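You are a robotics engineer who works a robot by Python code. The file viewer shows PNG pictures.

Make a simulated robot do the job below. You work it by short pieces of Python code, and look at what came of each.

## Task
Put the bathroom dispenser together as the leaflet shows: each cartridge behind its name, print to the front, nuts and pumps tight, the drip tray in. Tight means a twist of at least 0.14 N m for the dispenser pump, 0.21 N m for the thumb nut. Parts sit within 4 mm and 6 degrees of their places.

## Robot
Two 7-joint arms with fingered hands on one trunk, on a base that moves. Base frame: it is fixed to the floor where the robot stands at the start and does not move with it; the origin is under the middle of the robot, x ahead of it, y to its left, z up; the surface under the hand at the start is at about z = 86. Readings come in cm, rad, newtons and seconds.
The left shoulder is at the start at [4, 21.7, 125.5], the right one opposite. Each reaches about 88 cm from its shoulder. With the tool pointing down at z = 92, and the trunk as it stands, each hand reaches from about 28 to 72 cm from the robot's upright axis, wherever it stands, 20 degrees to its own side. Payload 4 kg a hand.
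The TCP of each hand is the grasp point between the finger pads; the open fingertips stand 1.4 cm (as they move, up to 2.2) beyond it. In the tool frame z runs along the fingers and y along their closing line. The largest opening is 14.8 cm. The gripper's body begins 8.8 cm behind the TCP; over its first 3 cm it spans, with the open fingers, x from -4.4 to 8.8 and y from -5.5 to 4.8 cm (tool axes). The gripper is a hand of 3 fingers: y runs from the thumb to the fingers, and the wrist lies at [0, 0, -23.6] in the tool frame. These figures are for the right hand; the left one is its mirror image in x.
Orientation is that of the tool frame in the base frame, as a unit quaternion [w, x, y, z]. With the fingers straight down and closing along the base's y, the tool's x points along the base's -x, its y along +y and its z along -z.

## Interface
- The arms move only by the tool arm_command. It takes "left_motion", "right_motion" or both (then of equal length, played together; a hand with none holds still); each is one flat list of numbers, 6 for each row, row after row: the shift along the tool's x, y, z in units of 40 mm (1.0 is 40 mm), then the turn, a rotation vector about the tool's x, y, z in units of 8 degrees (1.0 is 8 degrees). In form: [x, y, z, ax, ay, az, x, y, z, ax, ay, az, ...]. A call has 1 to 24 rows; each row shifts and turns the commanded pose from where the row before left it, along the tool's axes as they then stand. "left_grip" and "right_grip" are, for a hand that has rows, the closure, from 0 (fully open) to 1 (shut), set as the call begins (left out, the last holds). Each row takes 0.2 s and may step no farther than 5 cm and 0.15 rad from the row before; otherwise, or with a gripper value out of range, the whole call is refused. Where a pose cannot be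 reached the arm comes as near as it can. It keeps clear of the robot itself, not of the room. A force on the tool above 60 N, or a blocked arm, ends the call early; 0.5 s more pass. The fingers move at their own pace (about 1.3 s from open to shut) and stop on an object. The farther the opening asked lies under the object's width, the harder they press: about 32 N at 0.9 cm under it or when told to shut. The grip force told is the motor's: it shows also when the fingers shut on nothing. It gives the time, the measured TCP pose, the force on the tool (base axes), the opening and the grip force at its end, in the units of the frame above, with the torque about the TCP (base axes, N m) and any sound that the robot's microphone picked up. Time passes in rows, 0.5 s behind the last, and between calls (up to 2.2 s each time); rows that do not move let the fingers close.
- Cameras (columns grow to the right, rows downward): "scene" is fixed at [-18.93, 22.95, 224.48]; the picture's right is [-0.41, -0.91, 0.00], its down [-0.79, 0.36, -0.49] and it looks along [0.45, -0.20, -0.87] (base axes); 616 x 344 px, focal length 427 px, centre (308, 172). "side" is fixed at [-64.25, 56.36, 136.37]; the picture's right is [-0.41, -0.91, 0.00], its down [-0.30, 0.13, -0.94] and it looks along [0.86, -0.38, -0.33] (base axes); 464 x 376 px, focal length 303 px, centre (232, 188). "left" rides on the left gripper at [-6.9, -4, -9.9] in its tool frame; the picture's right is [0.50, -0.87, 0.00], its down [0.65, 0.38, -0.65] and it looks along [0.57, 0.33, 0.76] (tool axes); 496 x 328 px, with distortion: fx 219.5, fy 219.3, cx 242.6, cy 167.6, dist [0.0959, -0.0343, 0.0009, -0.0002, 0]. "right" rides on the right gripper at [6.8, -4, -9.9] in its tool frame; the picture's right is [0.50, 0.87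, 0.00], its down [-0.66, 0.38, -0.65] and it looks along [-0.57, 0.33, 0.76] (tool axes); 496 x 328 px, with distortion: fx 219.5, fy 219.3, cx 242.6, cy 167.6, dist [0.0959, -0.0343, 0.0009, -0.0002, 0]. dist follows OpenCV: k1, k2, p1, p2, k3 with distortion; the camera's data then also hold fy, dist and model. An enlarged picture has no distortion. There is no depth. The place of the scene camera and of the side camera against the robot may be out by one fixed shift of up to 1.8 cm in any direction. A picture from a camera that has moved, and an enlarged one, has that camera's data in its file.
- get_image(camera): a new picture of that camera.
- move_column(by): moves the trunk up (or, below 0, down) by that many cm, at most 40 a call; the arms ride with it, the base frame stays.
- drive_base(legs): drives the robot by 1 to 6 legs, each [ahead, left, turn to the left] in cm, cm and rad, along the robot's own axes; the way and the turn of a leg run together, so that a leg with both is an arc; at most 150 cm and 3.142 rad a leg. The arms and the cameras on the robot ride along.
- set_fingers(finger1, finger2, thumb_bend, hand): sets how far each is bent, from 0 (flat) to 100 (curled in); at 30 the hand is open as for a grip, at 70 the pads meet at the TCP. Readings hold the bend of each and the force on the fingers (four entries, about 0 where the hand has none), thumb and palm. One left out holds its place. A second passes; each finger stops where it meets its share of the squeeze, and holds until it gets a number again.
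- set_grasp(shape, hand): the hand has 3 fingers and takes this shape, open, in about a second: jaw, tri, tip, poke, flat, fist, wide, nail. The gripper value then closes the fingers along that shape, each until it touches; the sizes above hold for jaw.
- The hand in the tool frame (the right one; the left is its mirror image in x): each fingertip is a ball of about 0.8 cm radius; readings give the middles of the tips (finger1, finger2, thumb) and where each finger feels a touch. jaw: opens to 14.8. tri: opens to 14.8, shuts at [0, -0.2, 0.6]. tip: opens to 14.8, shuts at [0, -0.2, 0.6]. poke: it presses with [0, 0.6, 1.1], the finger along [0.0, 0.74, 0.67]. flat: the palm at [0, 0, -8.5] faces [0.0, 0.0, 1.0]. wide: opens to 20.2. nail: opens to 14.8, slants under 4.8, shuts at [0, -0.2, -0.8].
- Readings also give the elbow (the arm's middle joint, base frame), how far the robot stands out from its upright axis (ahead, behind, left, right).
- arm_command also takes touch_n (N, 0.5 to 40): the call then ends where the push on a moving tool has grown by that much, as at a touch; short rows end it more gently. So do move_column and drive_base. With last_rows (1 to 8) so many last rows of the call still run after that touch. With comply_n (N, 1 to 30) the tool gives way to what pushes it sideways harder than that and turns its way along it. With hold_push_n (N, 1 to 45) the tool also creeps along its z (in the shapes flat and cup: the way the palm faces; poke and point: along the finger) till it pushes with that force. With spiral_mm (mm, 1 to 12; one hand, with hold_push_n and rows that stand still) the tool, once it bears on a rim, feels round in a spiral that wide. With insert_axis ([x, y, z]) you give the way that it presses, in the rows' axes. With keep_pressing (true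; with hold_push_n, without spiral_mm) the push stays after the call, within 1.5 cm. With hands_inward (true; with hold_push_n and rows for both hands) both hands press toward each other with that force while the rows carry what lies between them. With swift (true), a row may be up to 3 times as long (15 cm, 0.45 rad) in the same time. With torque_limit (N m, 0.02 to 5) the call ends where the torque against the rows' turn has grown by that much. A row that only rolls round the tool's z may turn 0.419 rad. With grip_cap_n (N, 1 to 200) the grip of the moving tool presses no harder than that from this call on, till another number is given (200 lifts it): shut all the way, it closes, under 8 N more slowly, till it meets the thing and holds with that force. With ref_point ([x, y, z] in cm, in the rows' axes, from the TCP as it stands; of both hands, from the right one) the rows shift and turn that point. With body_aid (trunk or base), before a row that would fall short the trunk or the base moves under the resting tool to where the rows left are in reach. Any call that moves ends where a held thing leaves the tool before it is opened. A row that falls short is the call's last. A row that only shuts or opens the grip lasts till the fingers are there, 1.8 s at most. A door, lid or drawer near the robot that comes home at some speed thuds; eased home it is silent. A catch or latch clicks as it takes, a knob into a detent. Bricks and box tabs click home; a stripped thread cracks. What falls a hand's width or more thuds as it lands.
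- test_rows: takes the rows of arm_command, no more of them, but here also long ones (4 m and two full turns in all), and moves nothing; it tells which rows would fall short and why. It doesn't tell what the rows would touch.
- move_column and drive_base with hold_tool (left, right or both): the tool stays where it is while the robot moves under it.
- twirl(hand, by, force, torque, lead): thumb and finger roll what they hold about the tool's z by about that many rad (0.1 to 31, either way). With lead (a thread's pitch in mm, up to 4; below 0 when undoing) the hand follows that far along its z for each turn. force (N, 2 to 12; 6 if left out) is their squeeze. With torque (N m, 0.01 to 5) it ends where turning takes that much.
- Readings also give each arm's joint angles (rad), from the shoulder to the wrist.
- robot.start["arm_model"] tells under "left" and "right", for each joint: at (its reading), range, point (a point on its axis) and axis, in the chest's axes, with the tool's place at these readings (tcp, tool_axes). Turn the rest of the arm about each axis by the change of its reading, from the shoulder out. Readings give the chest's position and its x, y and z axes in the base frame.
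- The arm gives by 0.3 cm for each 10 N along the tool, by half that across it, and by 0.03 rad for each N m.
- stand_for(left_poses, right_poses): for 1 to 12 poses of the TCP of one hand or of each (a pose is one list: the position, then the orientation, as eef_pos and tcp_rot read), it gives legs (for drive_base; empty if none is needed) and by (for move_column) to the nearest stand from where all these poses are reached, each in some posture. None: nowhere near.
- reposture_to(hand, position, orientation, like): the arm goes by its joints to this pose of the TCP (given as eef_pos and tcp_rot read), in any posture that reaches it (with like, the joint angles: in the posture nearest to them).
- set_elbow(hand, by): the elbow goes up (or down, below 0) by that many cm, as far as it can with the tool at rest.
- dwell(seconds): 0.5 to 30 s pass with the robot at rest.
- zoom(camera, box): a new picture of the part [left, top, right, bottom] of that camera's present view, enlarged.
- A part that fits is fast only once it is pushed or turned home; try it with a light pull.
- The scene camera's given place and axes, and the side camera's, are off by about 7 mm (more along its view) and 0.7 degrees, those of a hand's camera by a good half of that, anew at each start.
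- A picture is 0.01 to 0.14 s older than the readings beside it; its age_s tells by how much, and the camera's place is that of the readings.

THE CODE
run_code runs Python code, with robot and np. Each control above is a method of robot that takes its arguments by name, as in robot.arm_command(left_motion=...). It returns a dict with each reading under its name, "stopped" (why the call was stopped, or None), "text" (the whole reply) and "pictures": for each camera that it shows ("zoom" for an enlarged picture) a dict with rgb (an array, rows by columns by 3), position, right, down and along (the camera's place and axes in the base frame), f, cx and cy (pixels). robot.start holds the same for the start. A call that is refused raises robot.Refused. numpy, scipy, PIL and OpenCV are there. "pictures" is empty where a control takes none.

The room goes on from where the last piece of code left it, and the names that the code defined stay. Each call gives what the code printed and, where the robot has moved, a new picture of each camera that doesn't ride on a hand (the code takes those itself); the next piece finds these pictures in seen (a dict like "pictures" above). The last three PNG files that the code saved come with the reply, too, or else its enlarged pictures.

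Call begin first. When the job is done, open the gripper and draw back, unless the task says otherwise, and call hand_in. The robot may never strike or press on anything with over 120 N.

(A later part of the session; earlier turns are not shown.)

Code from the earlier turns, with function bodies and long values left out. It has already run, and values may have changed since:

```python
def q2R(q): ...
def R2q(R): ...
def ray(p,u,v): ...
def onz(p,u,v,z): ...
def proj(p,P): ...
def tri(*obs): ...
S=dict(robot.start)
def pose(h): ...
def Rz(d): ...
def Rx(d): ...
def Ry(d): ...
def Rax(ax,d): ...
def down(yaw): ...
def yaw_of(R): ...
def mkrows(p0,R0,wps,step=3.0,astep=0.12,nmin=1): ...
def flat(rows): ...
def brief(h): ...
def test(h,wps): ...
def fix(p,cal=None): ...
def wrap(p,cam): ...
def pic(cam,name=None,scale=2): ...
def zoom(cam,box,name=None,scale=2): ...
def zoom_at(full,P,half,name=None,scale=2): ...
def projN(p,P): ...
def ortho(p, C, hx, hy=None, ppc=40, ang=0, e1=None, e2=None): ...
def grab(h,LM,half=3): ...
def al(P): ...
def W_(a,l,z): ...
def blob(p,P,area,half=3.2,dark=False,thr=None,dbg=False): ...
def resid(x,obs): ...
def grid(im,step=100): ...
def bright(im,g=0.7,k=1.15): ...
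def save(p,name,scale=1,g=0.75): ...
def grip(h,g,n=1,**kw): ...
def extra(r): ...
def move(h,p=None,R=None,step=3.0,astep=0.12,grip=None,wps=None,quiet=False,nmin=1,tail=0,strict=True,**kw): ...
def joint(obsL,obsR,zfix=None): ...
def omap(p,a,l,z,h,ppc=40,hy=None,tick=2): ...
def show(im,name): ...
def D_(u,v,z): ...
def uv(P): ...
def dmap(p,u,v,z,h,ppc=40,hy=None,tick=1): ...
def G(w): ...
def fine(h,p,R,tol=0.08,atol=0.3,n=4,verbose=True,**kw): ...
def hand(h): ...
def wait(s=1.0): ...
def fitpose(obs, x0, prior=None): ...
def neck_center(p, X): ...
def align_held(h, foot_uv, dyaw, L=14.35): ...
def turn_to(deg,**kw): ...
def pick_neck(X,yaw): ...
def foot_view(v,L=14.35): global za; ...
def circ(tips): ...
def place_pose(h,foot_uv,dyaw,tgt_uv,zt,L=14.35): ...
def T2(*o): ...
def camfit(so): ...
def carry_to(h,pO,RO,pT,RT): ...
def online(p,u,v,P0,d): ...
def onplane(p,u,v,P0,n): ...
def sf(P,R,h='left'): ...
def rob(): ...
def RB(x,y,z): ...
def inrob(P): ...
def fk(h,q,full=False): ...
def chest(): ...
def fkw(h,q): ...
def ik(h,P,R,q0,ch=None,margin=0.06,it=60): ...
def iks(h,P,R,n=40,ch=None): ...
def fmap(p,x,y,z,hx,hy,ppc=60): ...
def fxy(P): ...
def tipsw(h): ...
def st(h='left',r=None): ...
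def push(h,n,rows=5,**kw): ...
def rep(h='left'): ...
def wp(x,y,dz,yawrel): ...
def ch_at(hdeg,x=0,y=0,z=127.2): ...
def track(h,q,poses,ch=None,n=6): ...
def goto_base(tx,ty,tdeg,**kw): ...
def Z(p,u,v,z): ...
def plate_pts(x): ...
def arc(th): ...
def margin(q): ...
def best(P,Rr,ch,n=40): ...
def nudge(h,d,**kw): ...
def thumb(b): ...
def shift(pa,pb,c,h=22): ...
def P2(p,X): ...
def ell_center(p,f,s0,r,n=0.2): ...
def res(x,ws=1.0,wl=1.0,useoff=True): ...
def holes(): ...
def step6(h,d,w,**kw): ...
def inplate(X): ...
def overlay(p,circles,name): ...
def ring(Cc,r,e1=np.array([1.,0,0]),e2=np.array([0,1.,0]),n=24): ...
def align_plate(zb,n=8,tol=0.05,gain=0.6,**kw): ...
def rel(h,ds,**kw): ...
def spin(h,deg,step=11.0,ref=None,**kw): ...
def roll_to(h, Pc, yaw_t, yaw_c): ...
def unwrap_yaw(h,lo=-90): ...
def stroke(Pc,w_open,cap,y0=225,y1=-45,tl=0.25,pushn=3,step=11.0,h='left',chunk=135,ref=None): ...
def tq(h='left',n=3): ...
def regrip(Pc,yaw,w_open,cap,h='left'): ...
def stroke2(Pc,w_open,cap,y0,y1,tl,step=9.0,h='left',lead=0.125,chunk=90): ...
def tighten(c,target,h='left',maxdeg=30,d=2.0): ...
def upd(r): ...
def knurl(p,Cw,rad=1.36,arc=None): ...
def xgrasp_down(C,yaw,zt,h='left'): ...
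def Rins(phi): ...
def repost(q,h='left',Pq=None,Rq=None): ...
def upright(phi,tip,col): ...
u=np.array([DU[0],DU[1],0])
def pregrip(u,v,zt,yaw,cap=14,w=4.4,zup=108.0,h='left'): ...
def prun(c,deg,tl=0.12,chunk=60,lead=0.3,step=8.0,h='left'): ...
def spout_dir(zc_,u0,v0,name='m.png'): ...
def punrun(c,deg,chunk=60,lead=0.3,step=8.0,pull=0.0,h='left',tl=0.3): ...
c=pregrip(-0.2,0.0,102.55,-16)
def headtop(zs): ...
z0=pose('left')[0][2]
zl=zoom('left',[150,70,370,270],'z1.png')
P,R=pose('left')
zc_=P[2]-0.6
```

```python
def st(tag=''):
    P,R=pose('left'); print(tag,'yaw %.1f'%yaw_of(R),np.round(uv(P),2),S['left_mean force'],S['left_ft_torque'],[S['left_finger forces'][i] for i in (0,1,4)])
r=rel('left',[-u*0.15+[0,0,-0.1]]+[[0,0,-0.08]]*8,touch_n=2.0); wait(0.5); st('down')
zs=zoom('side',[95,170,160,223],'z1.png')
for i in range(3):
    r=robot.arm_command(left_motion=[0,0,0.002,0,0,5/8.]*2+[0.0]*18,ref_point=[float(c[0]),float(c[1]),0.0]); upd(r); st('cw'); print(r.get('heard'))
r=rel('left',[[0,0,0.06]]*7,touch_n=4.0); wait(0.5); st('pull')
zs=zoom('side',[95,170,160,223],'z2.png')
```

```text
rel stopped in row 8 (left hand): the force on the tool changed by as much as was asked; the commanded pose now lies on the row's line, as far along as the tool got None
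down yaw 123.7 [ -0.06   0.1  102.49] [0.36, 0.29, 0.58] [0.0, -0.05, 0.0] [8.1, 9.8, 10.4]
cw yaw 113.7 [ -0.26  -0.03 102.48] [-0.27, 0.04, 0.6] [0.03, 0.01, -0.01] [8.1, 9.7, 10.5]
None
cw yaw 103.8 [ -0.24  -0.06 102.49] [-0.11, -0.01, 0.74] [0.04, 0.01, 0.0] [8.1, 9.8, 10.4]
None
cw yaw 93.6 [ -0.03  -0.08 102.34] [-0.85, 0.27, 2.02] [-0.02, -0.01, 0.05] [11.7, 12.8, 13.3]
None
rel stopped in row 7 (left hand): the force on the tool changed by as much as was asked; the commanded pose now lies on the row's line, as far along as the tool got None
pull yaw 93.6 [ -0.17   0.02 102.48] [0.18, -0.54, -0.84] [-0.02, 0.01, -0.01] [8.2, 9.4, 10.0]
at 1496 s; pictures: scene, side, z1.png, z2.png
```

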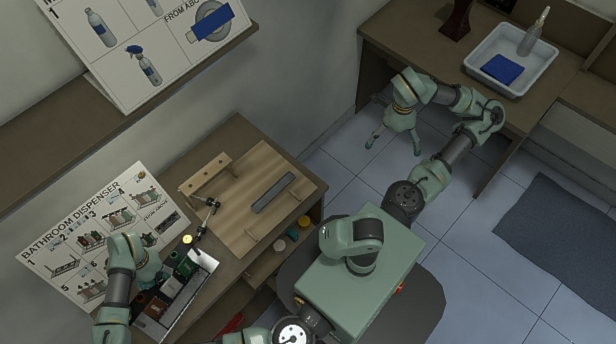

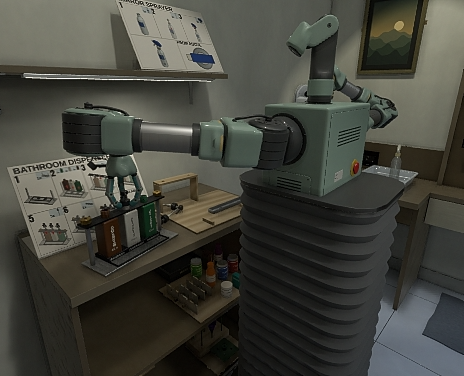

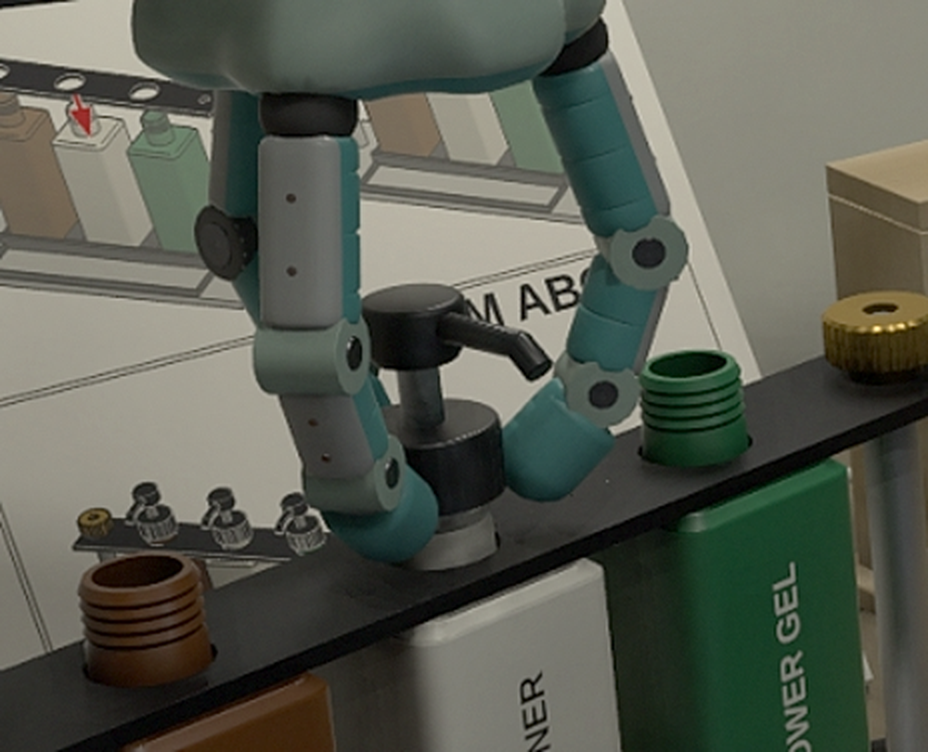

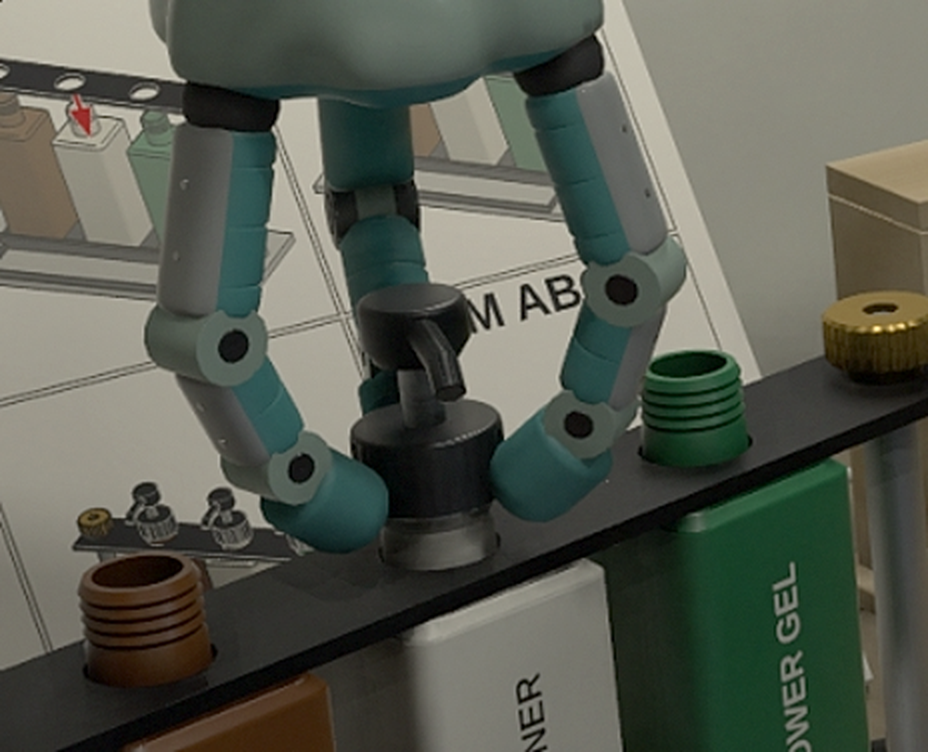

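```python
r=rel('left',[[0,0,0.05]]*8,touch_n=3.0); wait(0.5); st('pull')
zs=zoom('side',[95,170,160,223],'z2.png')
```

```text
rel stopped in row 5 (left hand): the force on the tool changed by as much as was asked; the commanded pose now lies on the row's line, as far along as the tool got None
pull yaw 93.6 [ -0.11  -0.03 102.61] [0.79, -0.08, -0.91] [-0.02, -0.02, -0.01] [7.7, 10.2, 10.3]
at 1498 s; pictures: scene, side, z2.png
```

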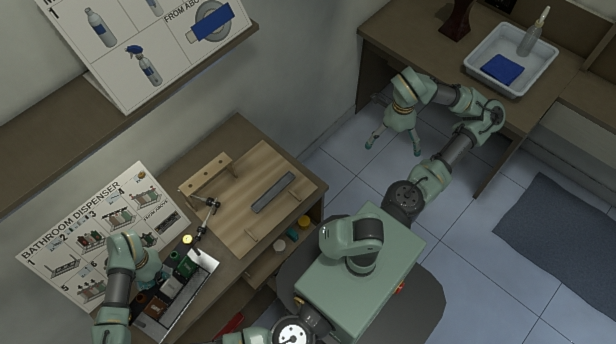

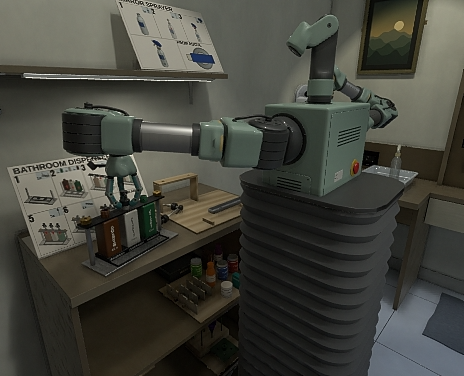

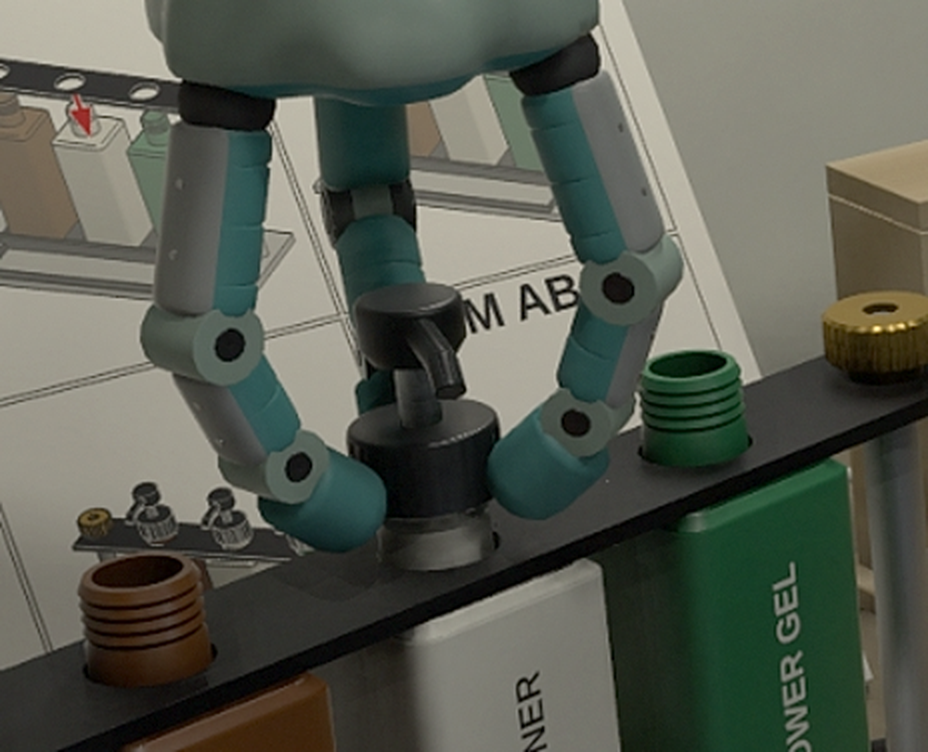

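```python
ok=prun(c,112,tl=0.10,chunk=56); assert ok
c=pregrip(-0.2,0.0,102.45,222)
ok=prun(c,240,tl=0.10); assert ok
zs=zoom('side',[95,170,160,223],'z1.png'); zl=zoom('left',[150,70,370,270],'z2.png')
c=pregrip(-0.2,0.0,102.3,222)
ok=prun(c,240,tl=0.10)
zl=zoom('left',[150,70,370,270],'z3.png')
```

```text
yaw 38.1 uvz [ -0.34  -0.04 102.44] F [-0.1, -0.5, -0.2] T [-0.02, -0.03, 0.06] ff [7.9, 10.0, 10.3] q7 -1.089 None None []
  yaw -18.2 uvz [ -0.23   0.01 102.38] F [1.7, 1.2, 1.0] T [0.04, -0.02, 0.04] ff [8.3, 10.0, 9.2] q7 -2.047 None None []
rel None None
gripped [ -0.23  -0.06 102.33] yaw -137.9 F [0.16, 0.44, -0.19] T [0.01, 0.0, 0.0] ff [9.1, 9.6, 0.1, 0.0, 9.2, 0.0] c [-0.07 -0.02  0.6 ] 2.14 centre [ -0.3   -0.05 101.73]
  yaw 162.4 uvz [ -0.09  -0.05 102.3 ] F [0.2, 0.9, 0.7] T [0.06, -0.02, 0.0] ff [8.8, 8.8, 10.0] q7 1.025 None None []
  yaw 102.1 uvz [ -0.28  -0.07 102.28] F [0.5, -0.3, -0.4] T [0.01, -0.01, 0.03] ff [9.0, 8.7, 9.3] q7 0.01 None None []
  yaw 42.3 uvz [ -0.41  -0.03 102.21] F [0.2, 0.2, 0.1] T [-0.01, 0.01, 0.04] ff [8.8, 8.9, 9.0] q7 -1.007 None None []
  yaw -17.5 uvz [ -0.25   0.04 102.09] F [0.2, -0.1, 0.2] T [0.02, -0.01, 0.0] ff [8.9, 9.0, 8.9] q7 -2.025 None None []
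rel None None
gripped [ -0.19   0.37 102.03] yaw -138.1 F [-0.2, 0.59, 0.32] T [0.03, 0.05, 0.0] ff [12.4, 12.2, 0.1, 0.0, 11.4, 0.1] c [-0.11  0.18  0.54] 2.07 centre [ -0.27   0.18 101.43]
  yaw 162.1 uvz [ -0.07   0.01 101.97] F [-0.4, 0.5, 0.6] T [0.01, 0.0, 0.03] ff [13.9, 12.5, 11.0] q7 1.018 None None []
  yaw 102.2 uvz [ -0.06  -0.08 101.91] F [-1.2, 0.6, 0.0] T [-0.01, 0.02, 0.03] ff [14.2, 12.8, 10.2] q7 0.017 None None []
  yaw 41.9 uvz [ -0.17  -0.18 101.74] F [-2.8, 0.3, 0.0] T [0.02, 0.01, 0.04] ff [14.2, 14.1, 9.6] q7 -1.005 None None []
  yaw -17.8 uvz [ -0.34  -0.05 101.74] F [-0.7, -0.2, -0.2] T [0.01, 0.02, 0.01] ff [13.9, 13.4, 10.7] q7 -2.023 None None []
at 1559 s; pictures: scene, side, z1.png, z2.png, z3.png
```

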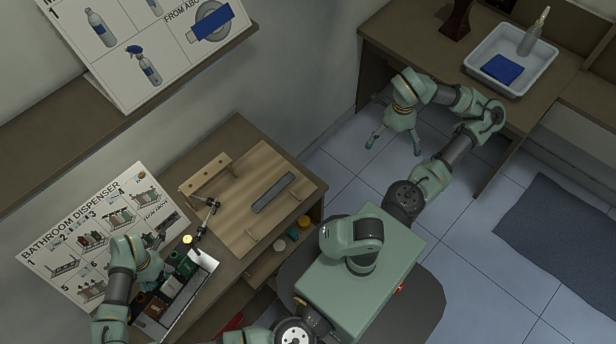

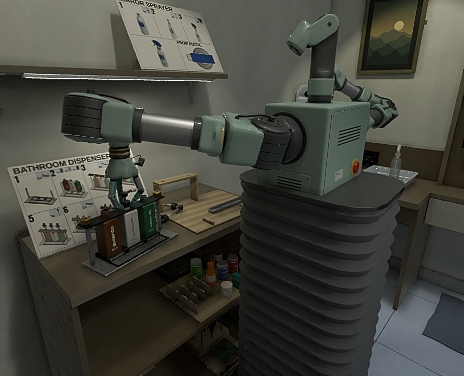

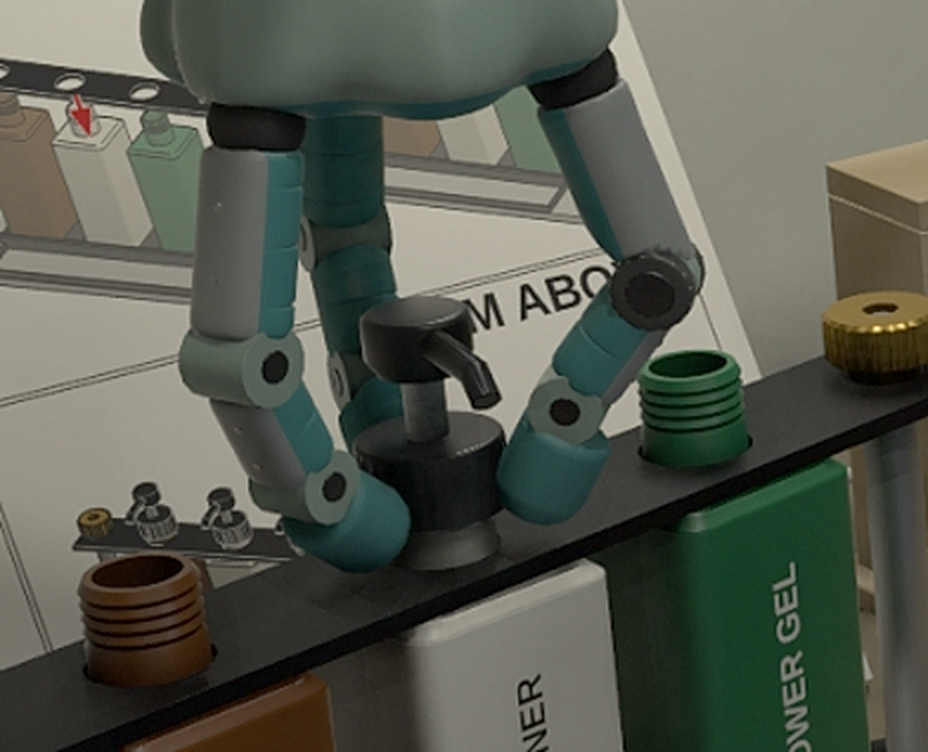

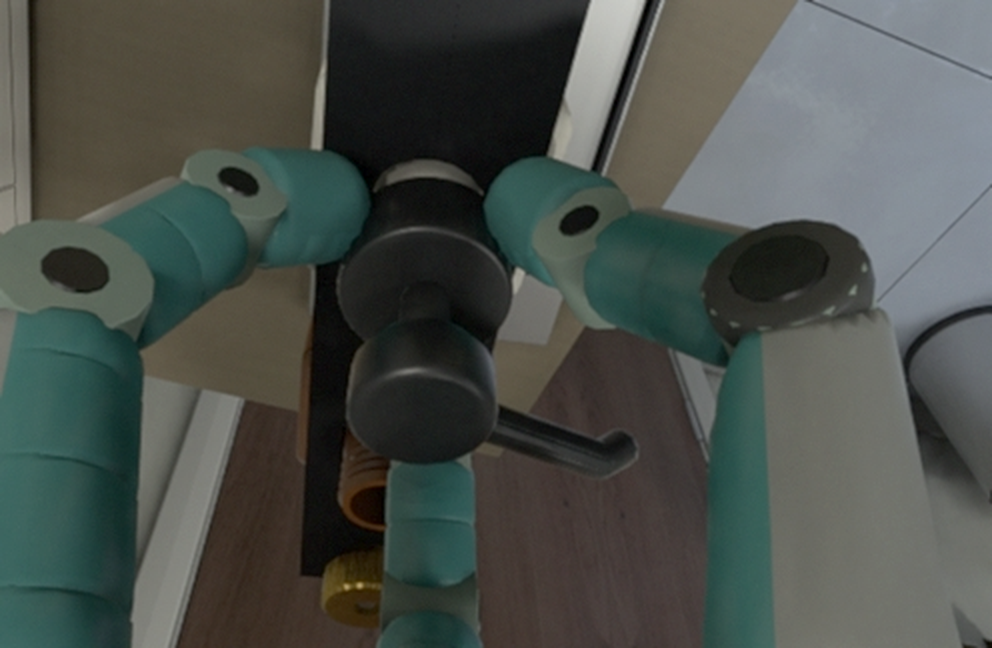

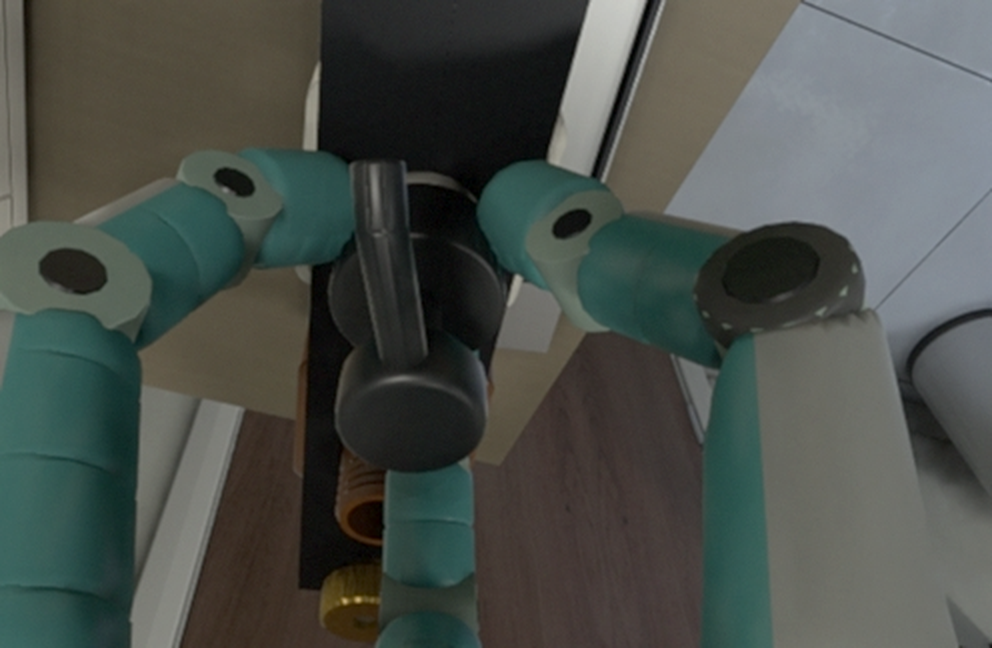

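```python
c=pregrip(-0.2,0.0,102.1,228,cap=20)
ok=prun(c,80,tl=0.10,chunk=40,step=6)
if ok: ok=prun(c,50,tl=0.08,chunk=25,step=2.5)
print(tq())
zs=zoom('side',[95,170,160,223],'z1.png'); zl=zoom('left',[150,70,370,270],'z2.png')
P,R=pose('left'); zc_=P[2]-0.6
show(dmap(zl,-1,0,zc_+3.3,4,ppc=60),'m.png')
```

```text
rel None None
gripped [ -0.21   0.   102.25] yaw -132.0 F [0.06, -0.17, -0.22] T [0.01, 0.03, 0.01] ff [17.1, 16.7, 0.0, 0.0, 17.8, 0.0] c [ 0.   -0.06  0.47] 2.05 centre [ -0.22   0.06 101.65]
  yaw -171.6 uvz [ -0.23  -0.04 102.14] F [-0.1, 0.6, -0.4] T [0.0, 0.02, 0.05] ff [16.9, 16.8, 19.0] q7 1.459 None None []
  yaw 148.4 uvz [ -0.25  -0.   102.11] F [0.4, -0.4, -0.1] T [-0.01, -0.01, 0.04] ff [17.8, 16.6, 20.3] q7 0.798 None None []
  yaw 123.5 uvz [ -0.22   0.02 102.1 ] F [0.6, 0.4, 0.3] T [0.0, 0.0, 0.04] ff [16.8, 16.5, 20.8] q7 0.375 None None []
  yaw 111.3 uvz [ -0.19  -0.08 101.97] F [0.7, 0.4, 0.8] T [0.03, -0.01, 0.14] ff [17.3, 16.8, 20.9] q7 0.171 stopped in row 6 (left hand): the torque grew by the amount asked; the commanded pose is now the measured one None ['stopped in row 6 (left hand): the torque grew by the amount asked; the commanded pose is now the measured one']
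0.16
at 1590 s; pictures: scene, side, z1.png, z2.png, m.png
```

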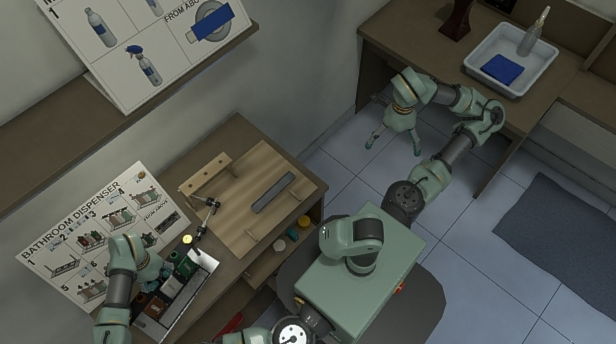

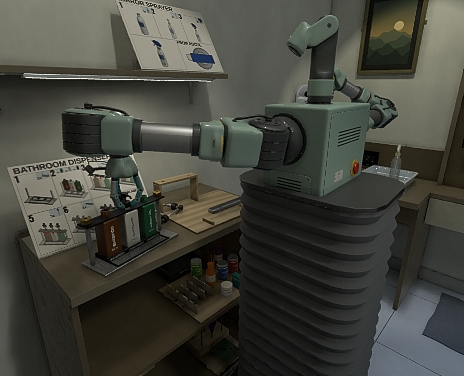

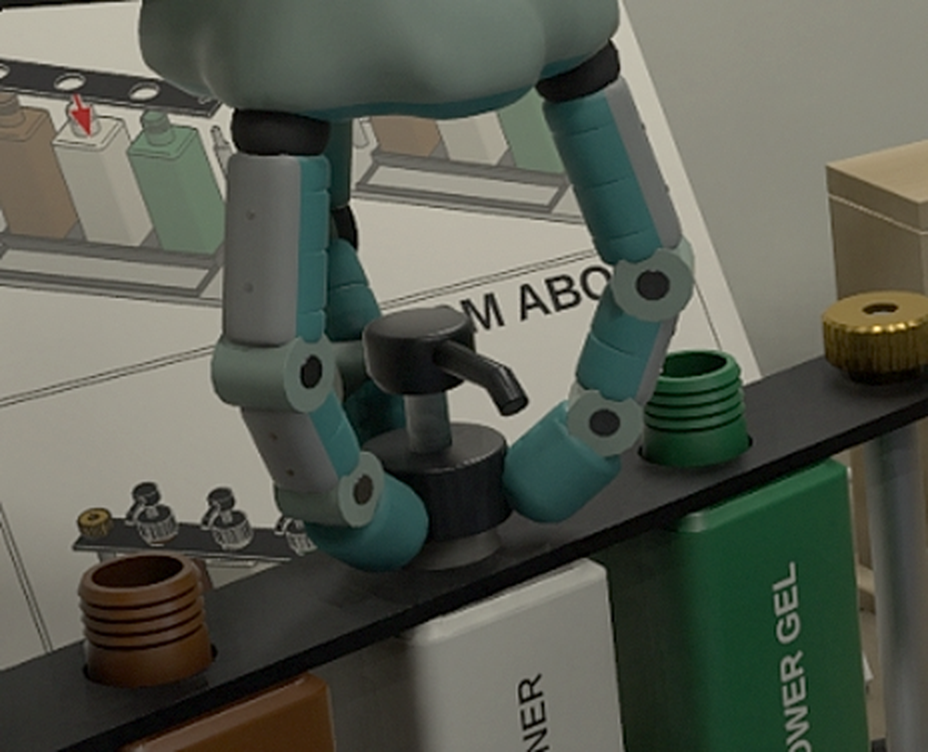

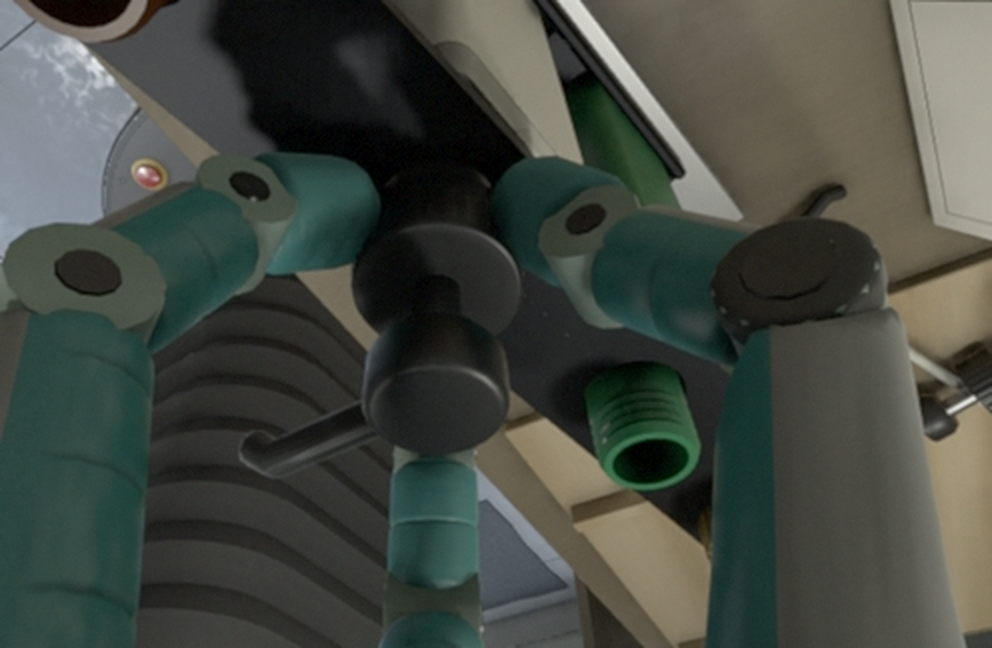

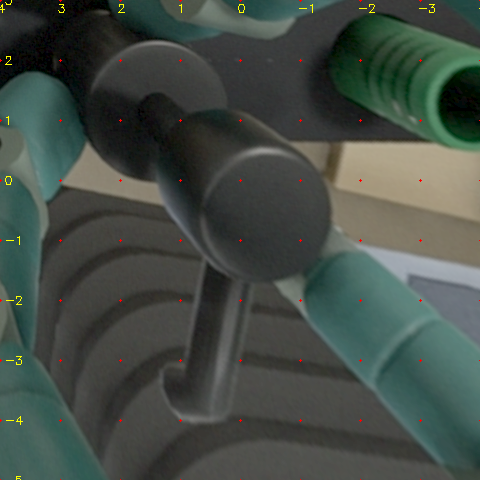

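```python
res=tighten(c,0.21,maxdeg=12,d=1.5); print(res, tq())
def spout_map(name='m.png',u0=-0.2,v0=0.0):
    zl=zoom('left',[150,70,370,270]); P,R=pose('left'); zc_=P[2]-0.6
    im=dmap(zl,u0-1.5,v0,zc_+3.2,3,ppc=100); show(im,name); return zl,im
zl,im=spout_map()
```

```text
yaw 110.1 T 0.140 F [-0.14, 0.12, 0.74] ff [18.3, 16.6, 21.3] dtips [0. 0. 0.] z 101.97 None
  yaw 108.3 T 0.195 F [-0.03, 0.32, 0.03] ff [18.3, 16.3, 21.5] dtips [0.14 0.15 0.12] z 101.97 None
  yaw 107.2 T 0.175 F [-0.28, 0.99, 0.12] ff [18.1, 16.4, 21.7] dtips [0.14 0.15 0.12] z 101.97 None
  yaw 105.5 T 0.175 F [-0.31, 0.49, 0.17] ff [17.9, 16.2, 21.7] dtips [0.12 0.06 0.12] z 101.97 None
  yaw 103.9 T 0.220 F [0.12, 0.41, 0.5] ff [17.7, 16.5, 21.6] dtips [0.12 0.06 0.12] z 101.97 None
('done', [0.14, 0.195, 0.175, 0.175, 0.22]) 0.19000000000000003
at 1598 s; pictures: scene, side, m.png
```

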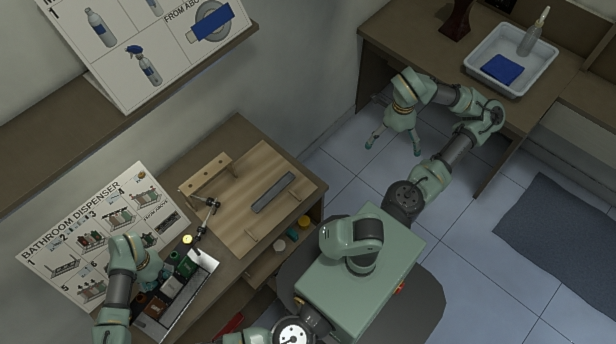

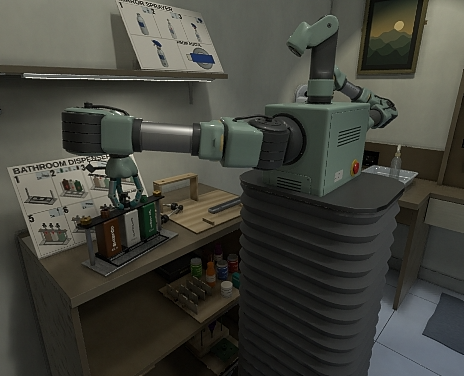

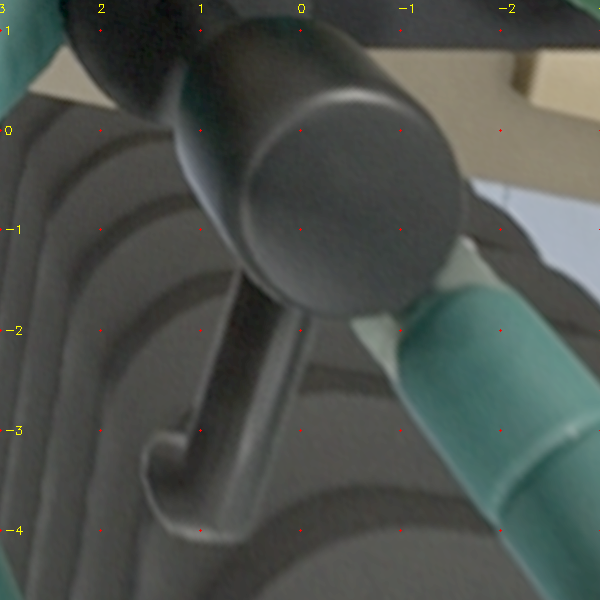

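```python
ok=punrun(c,124,tl=0.5,chunk=62); assert ok
c=pregrip(-0.2,0.0,102.15,-12)
ok=punrun(c,240); assert ok
c=pregrip(-0.2,0.0,102.35,-10)
ok=punrun(c,240); assert ok
c=pregrip(-0.2,0.0,102.5,-10)
zl=zoom('left',[150,70,370,270],'z1.png')
ok=punrun(c,80,chunk=40,pull=1.0)
zl=zoom('left',[150,70,370,270],'z2.png'); zs=zoom('side',[95,170,160,223],'z3.png')
```

```text
yaw 165.5 uvz [ -0.27  -0.01 102.1 ] F [0.7, 0.3, 0.9] T [-0.05, -0.01, -0.04] ff [16.2, 18.0, 21.8] q7 1.079 None None
  yaw -132.4 uvz [ -0.27  -0.13 102.14] F [0.2, 0.5, 1.1] T [0.01, -0.05, -0.05] ff [16.7, 18.2, 21.5] q7 2.121 None None
rel None None
gripped [ -0.28   0.04 102.1 ] yaw -11.6 F [0.2, 0.24, 0.04] T [-0.01, 0.0, -0.03] ff [12.2, 12.6, 0.0, 0.0, 11.5, 0.1] c [ 0.03 -0.06  0.51] 2.07 centre [ -0.34   0.02 101.5 ]
  yaw 48.3 uvz [ -0.16   0.16 102.14] F [3.0, 0.9, 0.2] T [0.03, -0.02, -0.03] ff [13.0, 12.2, 12.1] q7 -0.906 None None
  yaw 108.1 uvz [ -0.25   0.17 102.23] F [0.5, 0.2, -0.6] T [-0.03, -0.05, -0.02] ff [12.8, 14.1, 12.0] q7 0.115 None None
  yaw 167.9 uvz [ -0.38   0.14 102.25] F [1.0, 0.6, -0.4] T [-0.01, -0.05, -0.03] ff [13.0, 13.9, 11.2] q7 1.117 None None
  yaw -131.8 uvz [ -0.29   0.05 102.44] F [1.3, 0.4, -2.8] T [-0.01, -0.05, -0.06] ff [12.8, 13.7, 10.3] q7 2.115 None None
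rel None None
gripped [ -0.1   -0.   102.36] yaw -10.4 F [-0.12, -0.16, -0.12] T [-0.03, 0.01, -0.01] ff [8.0, 8.3, 0.0, 0.0, 7.9, 0.1] c [ 0.   -0.02  0.51] 2.12 centre [ -0.12  -0.02 101.76]
  yaw 49.5 uvz [ -0.16   0.05 102.4 ] F [-0.1, -0.7, -1.9] T [-0.02, 0.0, 0.01] ff [8.0, 8.6, 7.6] q7 -0.895 None None
  yaw 109.5 uvz [ -0.2    0.01 102.39] F [0.8, -0.2, 0.3] T [0.05, -0.03, -0.02] ff [9.1, 9.3, 8.4] q7 0.131 None None
  yaw 169.4 uvz [ -0.2    0.01 102.5 ] F [0.7, 0.4, -2.1] T [0.01, 0.01, -0.05] ff [8.8, 9.1, 8.3] q7 1.134 None None
  yaw -130.3 uvz [ -0.24   0.01 102.73] F [-0.4, 0.5, -0.9] T [0.02, -0.01, -0.02] ff [8.3, 8.5, 8.2] q7 2.128 None None
rel None None
gripped [ -0.21   0.08 102.57] yaw -10.0 F [-0.05, 0.15, 0.07] T [0.0, -0.01, 0.01] ff [9.2, 8.3, 0.0, 0.0, 9.0, 0.0] c [-0.02  0.09  0.58] 2.1 centre [ -0.13   0.13 101.97]
  yaw 29.8 uvz [ -0.27   0.05 102.44] F [0.3, -1.6, -1.4] T [-0.03, 0.02, -0.01] ff [8.6, 8.6, 9.6] q7 -1.232 None None
  yaw 70.2 uvz [ -0.15   0.04 102.55] F [0.5, -0.3, -1.5] T [0.02, 0.01, -0.04] ff [9.8, 8.8, 8.9] q7 -0.539 None None
at 1684 s; pictures: scene, side, z1.png, z2.png, z3.png
```

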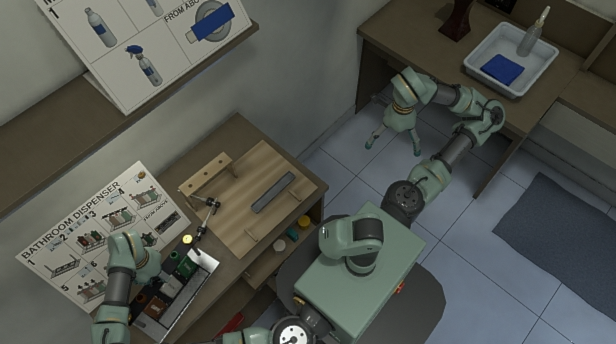

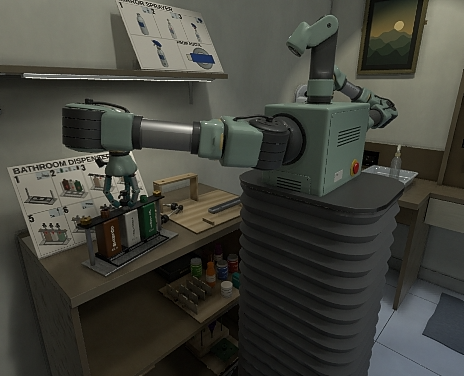

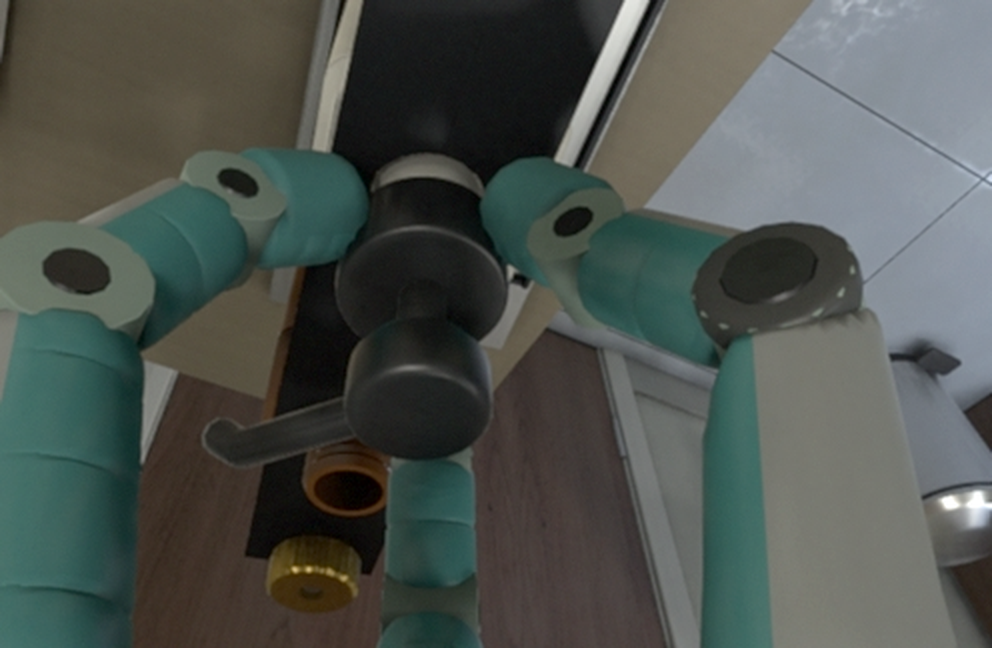

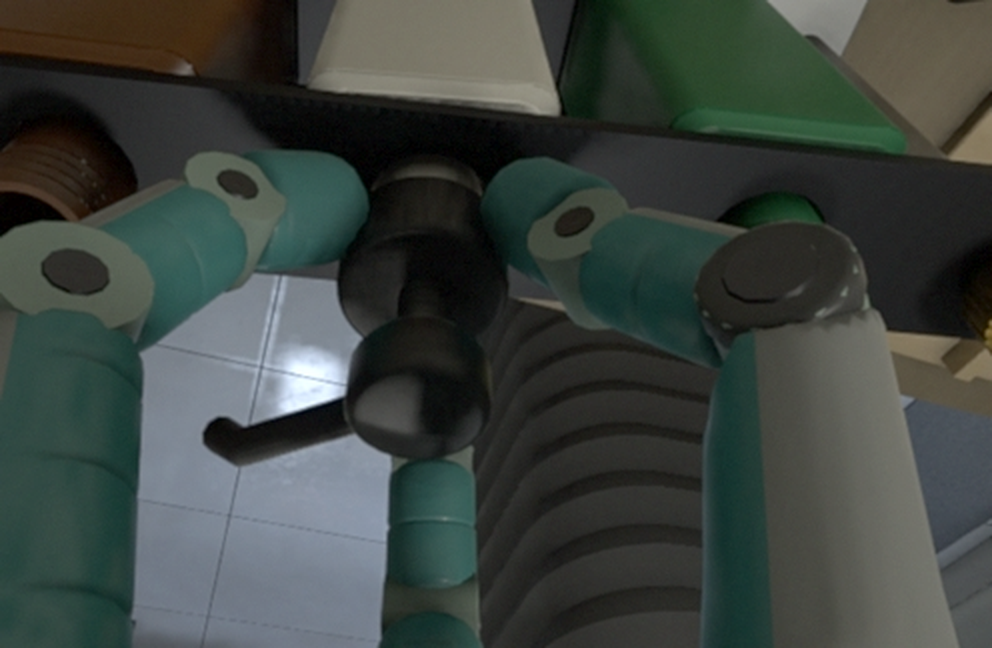

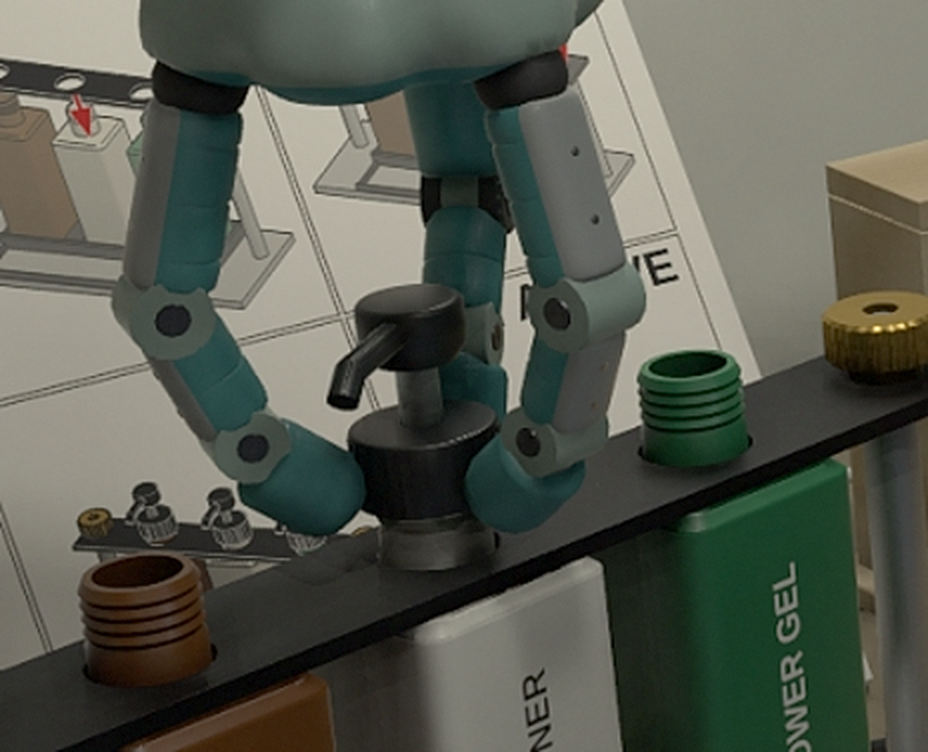

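```python
def findrel(c,nmax=16,d=5.0,pull=2.5):
    z0=pose('left')[0][2]
    for i in range(nmax):
        F=np.array(S['left_mean force']); dz=-0.3*d/360+float(np.clip((-pull-F[2])*0.02,-0.06,0.03))
        r=robot.arm_command(left_motion=[0,0,dz/4,0,0,-d/8.]+[0.0]*18,ref_point=[float(c[0]),float(c[1]),0.0]); upd(r)
        zs=zoom('side',[95,170,160,223]); 
        st('headtop %d'%headtop(zs))
        if pose('left')[0][2]>z0+0.45: break
findrel(c)
zl,im=spout_map()
```

```text
headtop 154 yaw 74.6 [ -0.17   0.04 102.58] [0.0, -0.03, -1.86] [-0.03, 0.02, -0.04] [9.2, 8.0, 8.1]
headtop 154 yaw 79.8 [ -0.14   0.03 102.58] [-0.32, -0.74, -2.75] [-0.04, -0.03, -0.04] [12.6, 11.5, 11.7]
headtop 155 yaw 84.7 [ -0.11   0.05 102.58] [-0.73, -2.36, -3.09] [-0.03, 0.02, -0.06] [12.6, 12.5, 11.4]
headtop 154 yaw 89.9 [ -0.08   0.05 102.59] [-0.99, -2.34, -3.08] [-0.03, 0.01, -0.04] [12.8, 12.8, 11.4]
headtop 141 yaw 94.9 [ -0.12  -0.02 102.63] [-1.04, -2.18, -2.71] [-0.06, 0.01, -0.03] [12.8, 12.7, 11.2]
headtop 141 yaw 100.0 [ -0.09  -0.01 102.63] [-1.06, -2.29, -3.22] [-0.06, 0.06, -0.05] [13.3, 12.9, 11.4]
headtop 141 yaw 105.0 [ -0.12   0.03 102.65] [0.35, -1.55, -3.68] [-0.01, -0.05, -0.03] [12.7, 12.0, 12.2]
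headtop 139 yaw 110.0 [ -0.03   0.12 102.64] [-0.06, -0.19, -0.35] [0.01, 0.03, 0.0] [10.5, 8.9, 8.5]
headtop 138 yaw 115.1 [ -0.02   0.11 102.66] [-0.61, 0.03, -0.24] [-0.03, 0.01, 0.01] [10.3, 8.8, 8.4]
headtop 138 yaw 120.1 [ -0.13  -0.07 102.77] [-0.28, 0.15, 0.19] [0.01, 0.03, 0.01] [10.3, 8.8, 8.5]
headtop 136 yaw 125.1 [ -0.02   0.03 102.72] [-0.02, -0.24, -0.26] [0.0, -0.02, -0.05] [10.4, 8.8, 8.5]
headtop 134 yaw 130.2 [ -0.18   0.1  102.91] [-0.09, -0.02, -0.06] [-0.01, 0.0, -0.01] [10.3, 8.7, 8.4]
headtop 134 yaw 135.2 [ -0.15   0.1  102.94] [-0.08, 0.28, -0.28] [-0.01, -0.02, 0.01] [10.4, 8.8, 8.5]
headtop 131 yaw 140.0 [ -0.04   0.14 103.1 ] [0.05, -0.17, -0.22] [-0.04, -0.02, -0.01] [10.0, 8.4, 8.7]
at 1698 s; pictures: scene, side, m.png
```

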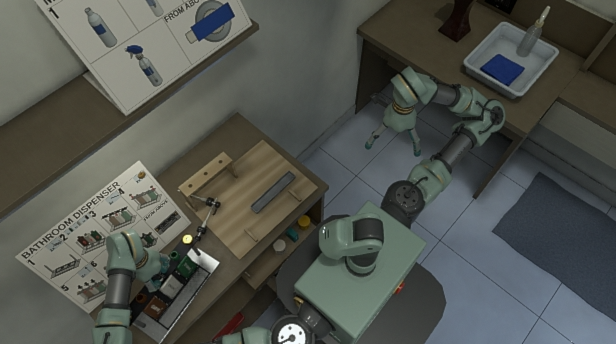

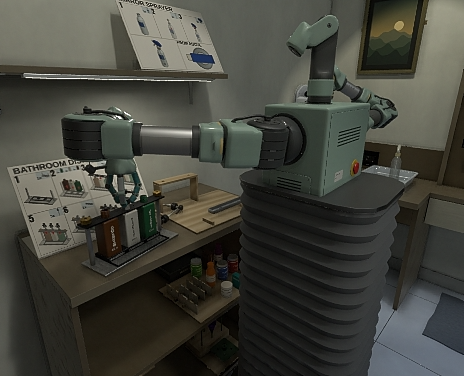

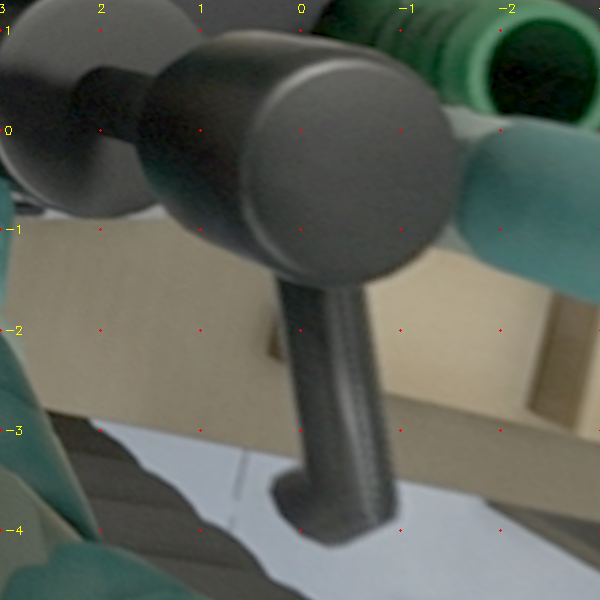

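```python
def engage(c,ys,u0=-0.2,v0=0.0,push=2.0,n=8):
    P,R=pose('left'); y=unwrap_yaw('left')
    if abs(ys-y)>0.5: spin('left',y-ys,step=5,ref=[c[0],c[1],0])
    P,R=pose('left'); Cw=P+R@np.array([c[0],c[1],0.6]); d=D_(u0,v0,Cw[2])-Cw
    r=rel('left',[d]+[[0,0,-0.08]]*12,touch_n=2.5); wait(0.5); st('down')
    for i in range(3):
        F=S['left_mean force']
        if F[2]>push-0.6: break
        r=robot.arm_command(left_motion=[0,0,0.05/4,0,0,0]+[0.0]*18); upd(r); st('press')
    for i in range(n):
        F=S['left_mean force']; dz=float(np.clip((push-F[2])*0.015,-0.03,0.04))
        r=robot.arm_command(left_motion=[0,0,dz/4,0,0,5/8.]+[0.0]*18,ref_point=[float(c[0]),float(c[1]),0.0]); upd(r); st('cw %s'%r.get('heard'))
engage(c,149)
r=rel('left',[[0,0,0.06]]*8,touch_n=5.0); wait(0.5); st('pull')
findrel(c,nmax=18,d=3.0)
```

```text
spin -8.985787959739753 -> yaw 148.8 uvz [ -0.01   0.17 103.06] F [0.0, 0.0, -0.1] T [0.01, 0.0, 0.0] ff [9.9, 8.4, 0.1, 0.0, 8.7, 0.1] w 2.54 q7 0.771 None None []
rel stopped in row 10 (left hand): the force on the tool changed by as much as was asked; the commanded pose now lies on the row's line, as far along as the tool got None
down yaw 148.8 [ -0.18  -0.18 102.59] [0.34, 0.8, 0.83] [0.06, -0.04, 0.01] [10.9, 8.3, 9.7]
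press yaw 148.8 [ -0.18  -0.05 102.47] [-0.19, 0.13, 0.51] [-0.01, -0.02, 0.01] [10.8, 8.4, 9.3]
press yaw 148.8 [ -0.18  -0.05 102.47] [0.0, -0.1, 0.29] [0.02, -0.02, -0.01] [10.8, 8.4, 9.2]
press yaw 148.8 [ -0.14  -0.05 102.42] [-0.09, 0.48, 2.43] [0.0, 0.01, 0.01] [14.7, 12.0, 13.2]
cw None yaw 144.1 [ -0.13  -0.14 102.45] [-0.03, 0.8, 2.7] [0.03, 0.02, -0.02] [14.4, 12.0, 13.1]
cw None yaw 139.1 [ -0.15  -0.19 102.45] [0.59, 1.15, 3.27] [0.0, -0.07, 0.01] [14.7, 12.1, 13.1]
cw None yaw 133.9 [ -0.1   -0.16 102.48] [0.53, 0.29, 1.53] [0.01, 0.0, 0.0] [11.2, 8.9, 9.2]
cw None yaw 129.1 [ -0.11  -0.18 102.5 ] [0.14, 0.34, 0.73] [-0.01, 0.0, 0.04] [10.7, 8.9, 8.9]
cw None yaw 123.9 [ -0.21  -0.33 102.45] [0.48, 1.22, 2.35] [-0.03, 0.0, 0.03] [14.2, 11.6, 12.6]
cw None yaw 119.1 [ -0.21  -0.36 102.43] [0.3, 1.29, 2.78] [0.05, -0.01, 0.03] [14.8, 11.5, 13.3]
cw None yaw 114.2 [ -0.26  -0.32 102.45] [1.87, 1.04, 0.94] [0.01, 0.0, 0.06] [13.5, 11.6, 12.6]
cw None yaw 109.0 [ -0.25  -0.34 102.41] [1.29, 1.17, 3.01] [-0.02, 0.0, 0.02] [14.4, 11.8, 12.7]
rel stopped in row 8 (left hand): the force on the tool changed by as much as was asked; the commanded pose now lies on the row's line, as far along as the tool got None
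pull yaw 109.1 [ -0.25  -0.31 102.49] [0.6, 0.29, -1.16] [0.01, -0.02, 0.02] [10.9, 8.1, 8.8]
headtop 141 yaw 111.8 [ -0.08  -0.17 102.52] [0.27, 0.49, -1.84] [-0.01, -0.03, -0.01] [10.5, 7.4, 8.8]
headtop 141 yaw 115.1 [ -0.07  -0.16 102.51] [0.74, 0.64, -2.45] [0.01, -0.02, -0.02] [13.3, 11.2, 12.1]
headtop 141 yaw 118.2 [ -0.06  -0.12 102.52] [1.06, 0.65, -3.13] [0.01, 0.0, -0.04] [13.4, 11.7, 12.3]
headtop 141 yaw 121.1 [ -0.23  -0.15 102.58] [0.34, 0.67, -2.45] [-0.03, 0.0, -0.06] [13.8, 11.9, 12.5]
headtop 141 yaw 124.1 [ -0.22  -0.16 102.58] [0.65, 0.83, -2.17] [-0.03, -0.01, -0.04] [13.6, 11.5, 12.6]
headtop 141 yaw 126.9 [ -0.23  -0.15 102.58] [0.75, 0.93, -2.23] [0.02, 0.0, -0.03] [13.7, 11.4, 12.7]
headtop 141 yaw 129.9 [ -0.24  -0.15 102.59] [0.6, 0.92, -2.12] [-0.04, -0.04, -0.04] [13.3, 11.0, 12.4]
headtop 141 yaw 132.9 [ -0.13  -0.07 102.56] [1.7, 0.44, -2.33] [-0.04, -0.02, -0.04] [13.0, 11.5, 12.6]
headtop 141 yaw 136.0 [ -0.1   -0.07 102.57] [1.08, 1.09, -2.36] [0.04, -0.02, -0.05] [13.4, 11.3, 12.2]
headtop 138 yaw 138.9 [ -0.24  -0.15 102.58] [0.5, 0.55, 0.0] [-0.01, -0.01, -0.03] [10.8, 8.3, 8.7]
headtop 152 yaw 142.2 [  0.01  -0.05 102.63] [0.91, 0.78, -0.17] [0.01, -0.07, 0.01] [10.3, 8.3, 8.9]
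headtop 151 yaw 145.0 [ -0.03  -0.04 102.68] [0.15, 0.17, -0.22] [0.02, -0.02, -0.02] [11.0, 8.1, 8.7]
headtop 149 yaw 147.7 [ -0.09  -0.09 102.89] [0.19, 0.19, -0.29] [0.03, 0.01, -0.03] [11.3, 7.7, 8.6]
headtop 148 yaw 150.8 [ -0.13  -0.07 102.9 ] [0.04, 0.08, -0.39] [-0.02, 0.0, -0.02] [11.1, 7.5, 8.6]
headtop 148 yaw 153.9 [ -0.1   -0.08 102.86] [-0.05, -0.06, -0.2] [0.01, -0.01, 0.03] [10.5, 7.6, 8.6]
headtop 151 yaw 156.9 [ -0.06  -0.13 102.92] [-0.24, 0.19, -0.16] [0.01, 0.0, 0.02] [10.5, 7.7, 8.6]
headtop 130 yaw 160.0 [ -0.21   0.17 103.  ] [-0.06, 0.07, 0.01] [0.03, 0.01, -0.02] [10.9, 7.8, 8.7]
at 1737 s; pictures: scene, side, 1904_zoom.png, 1906_zoom.png, 1908_zoom.png
```

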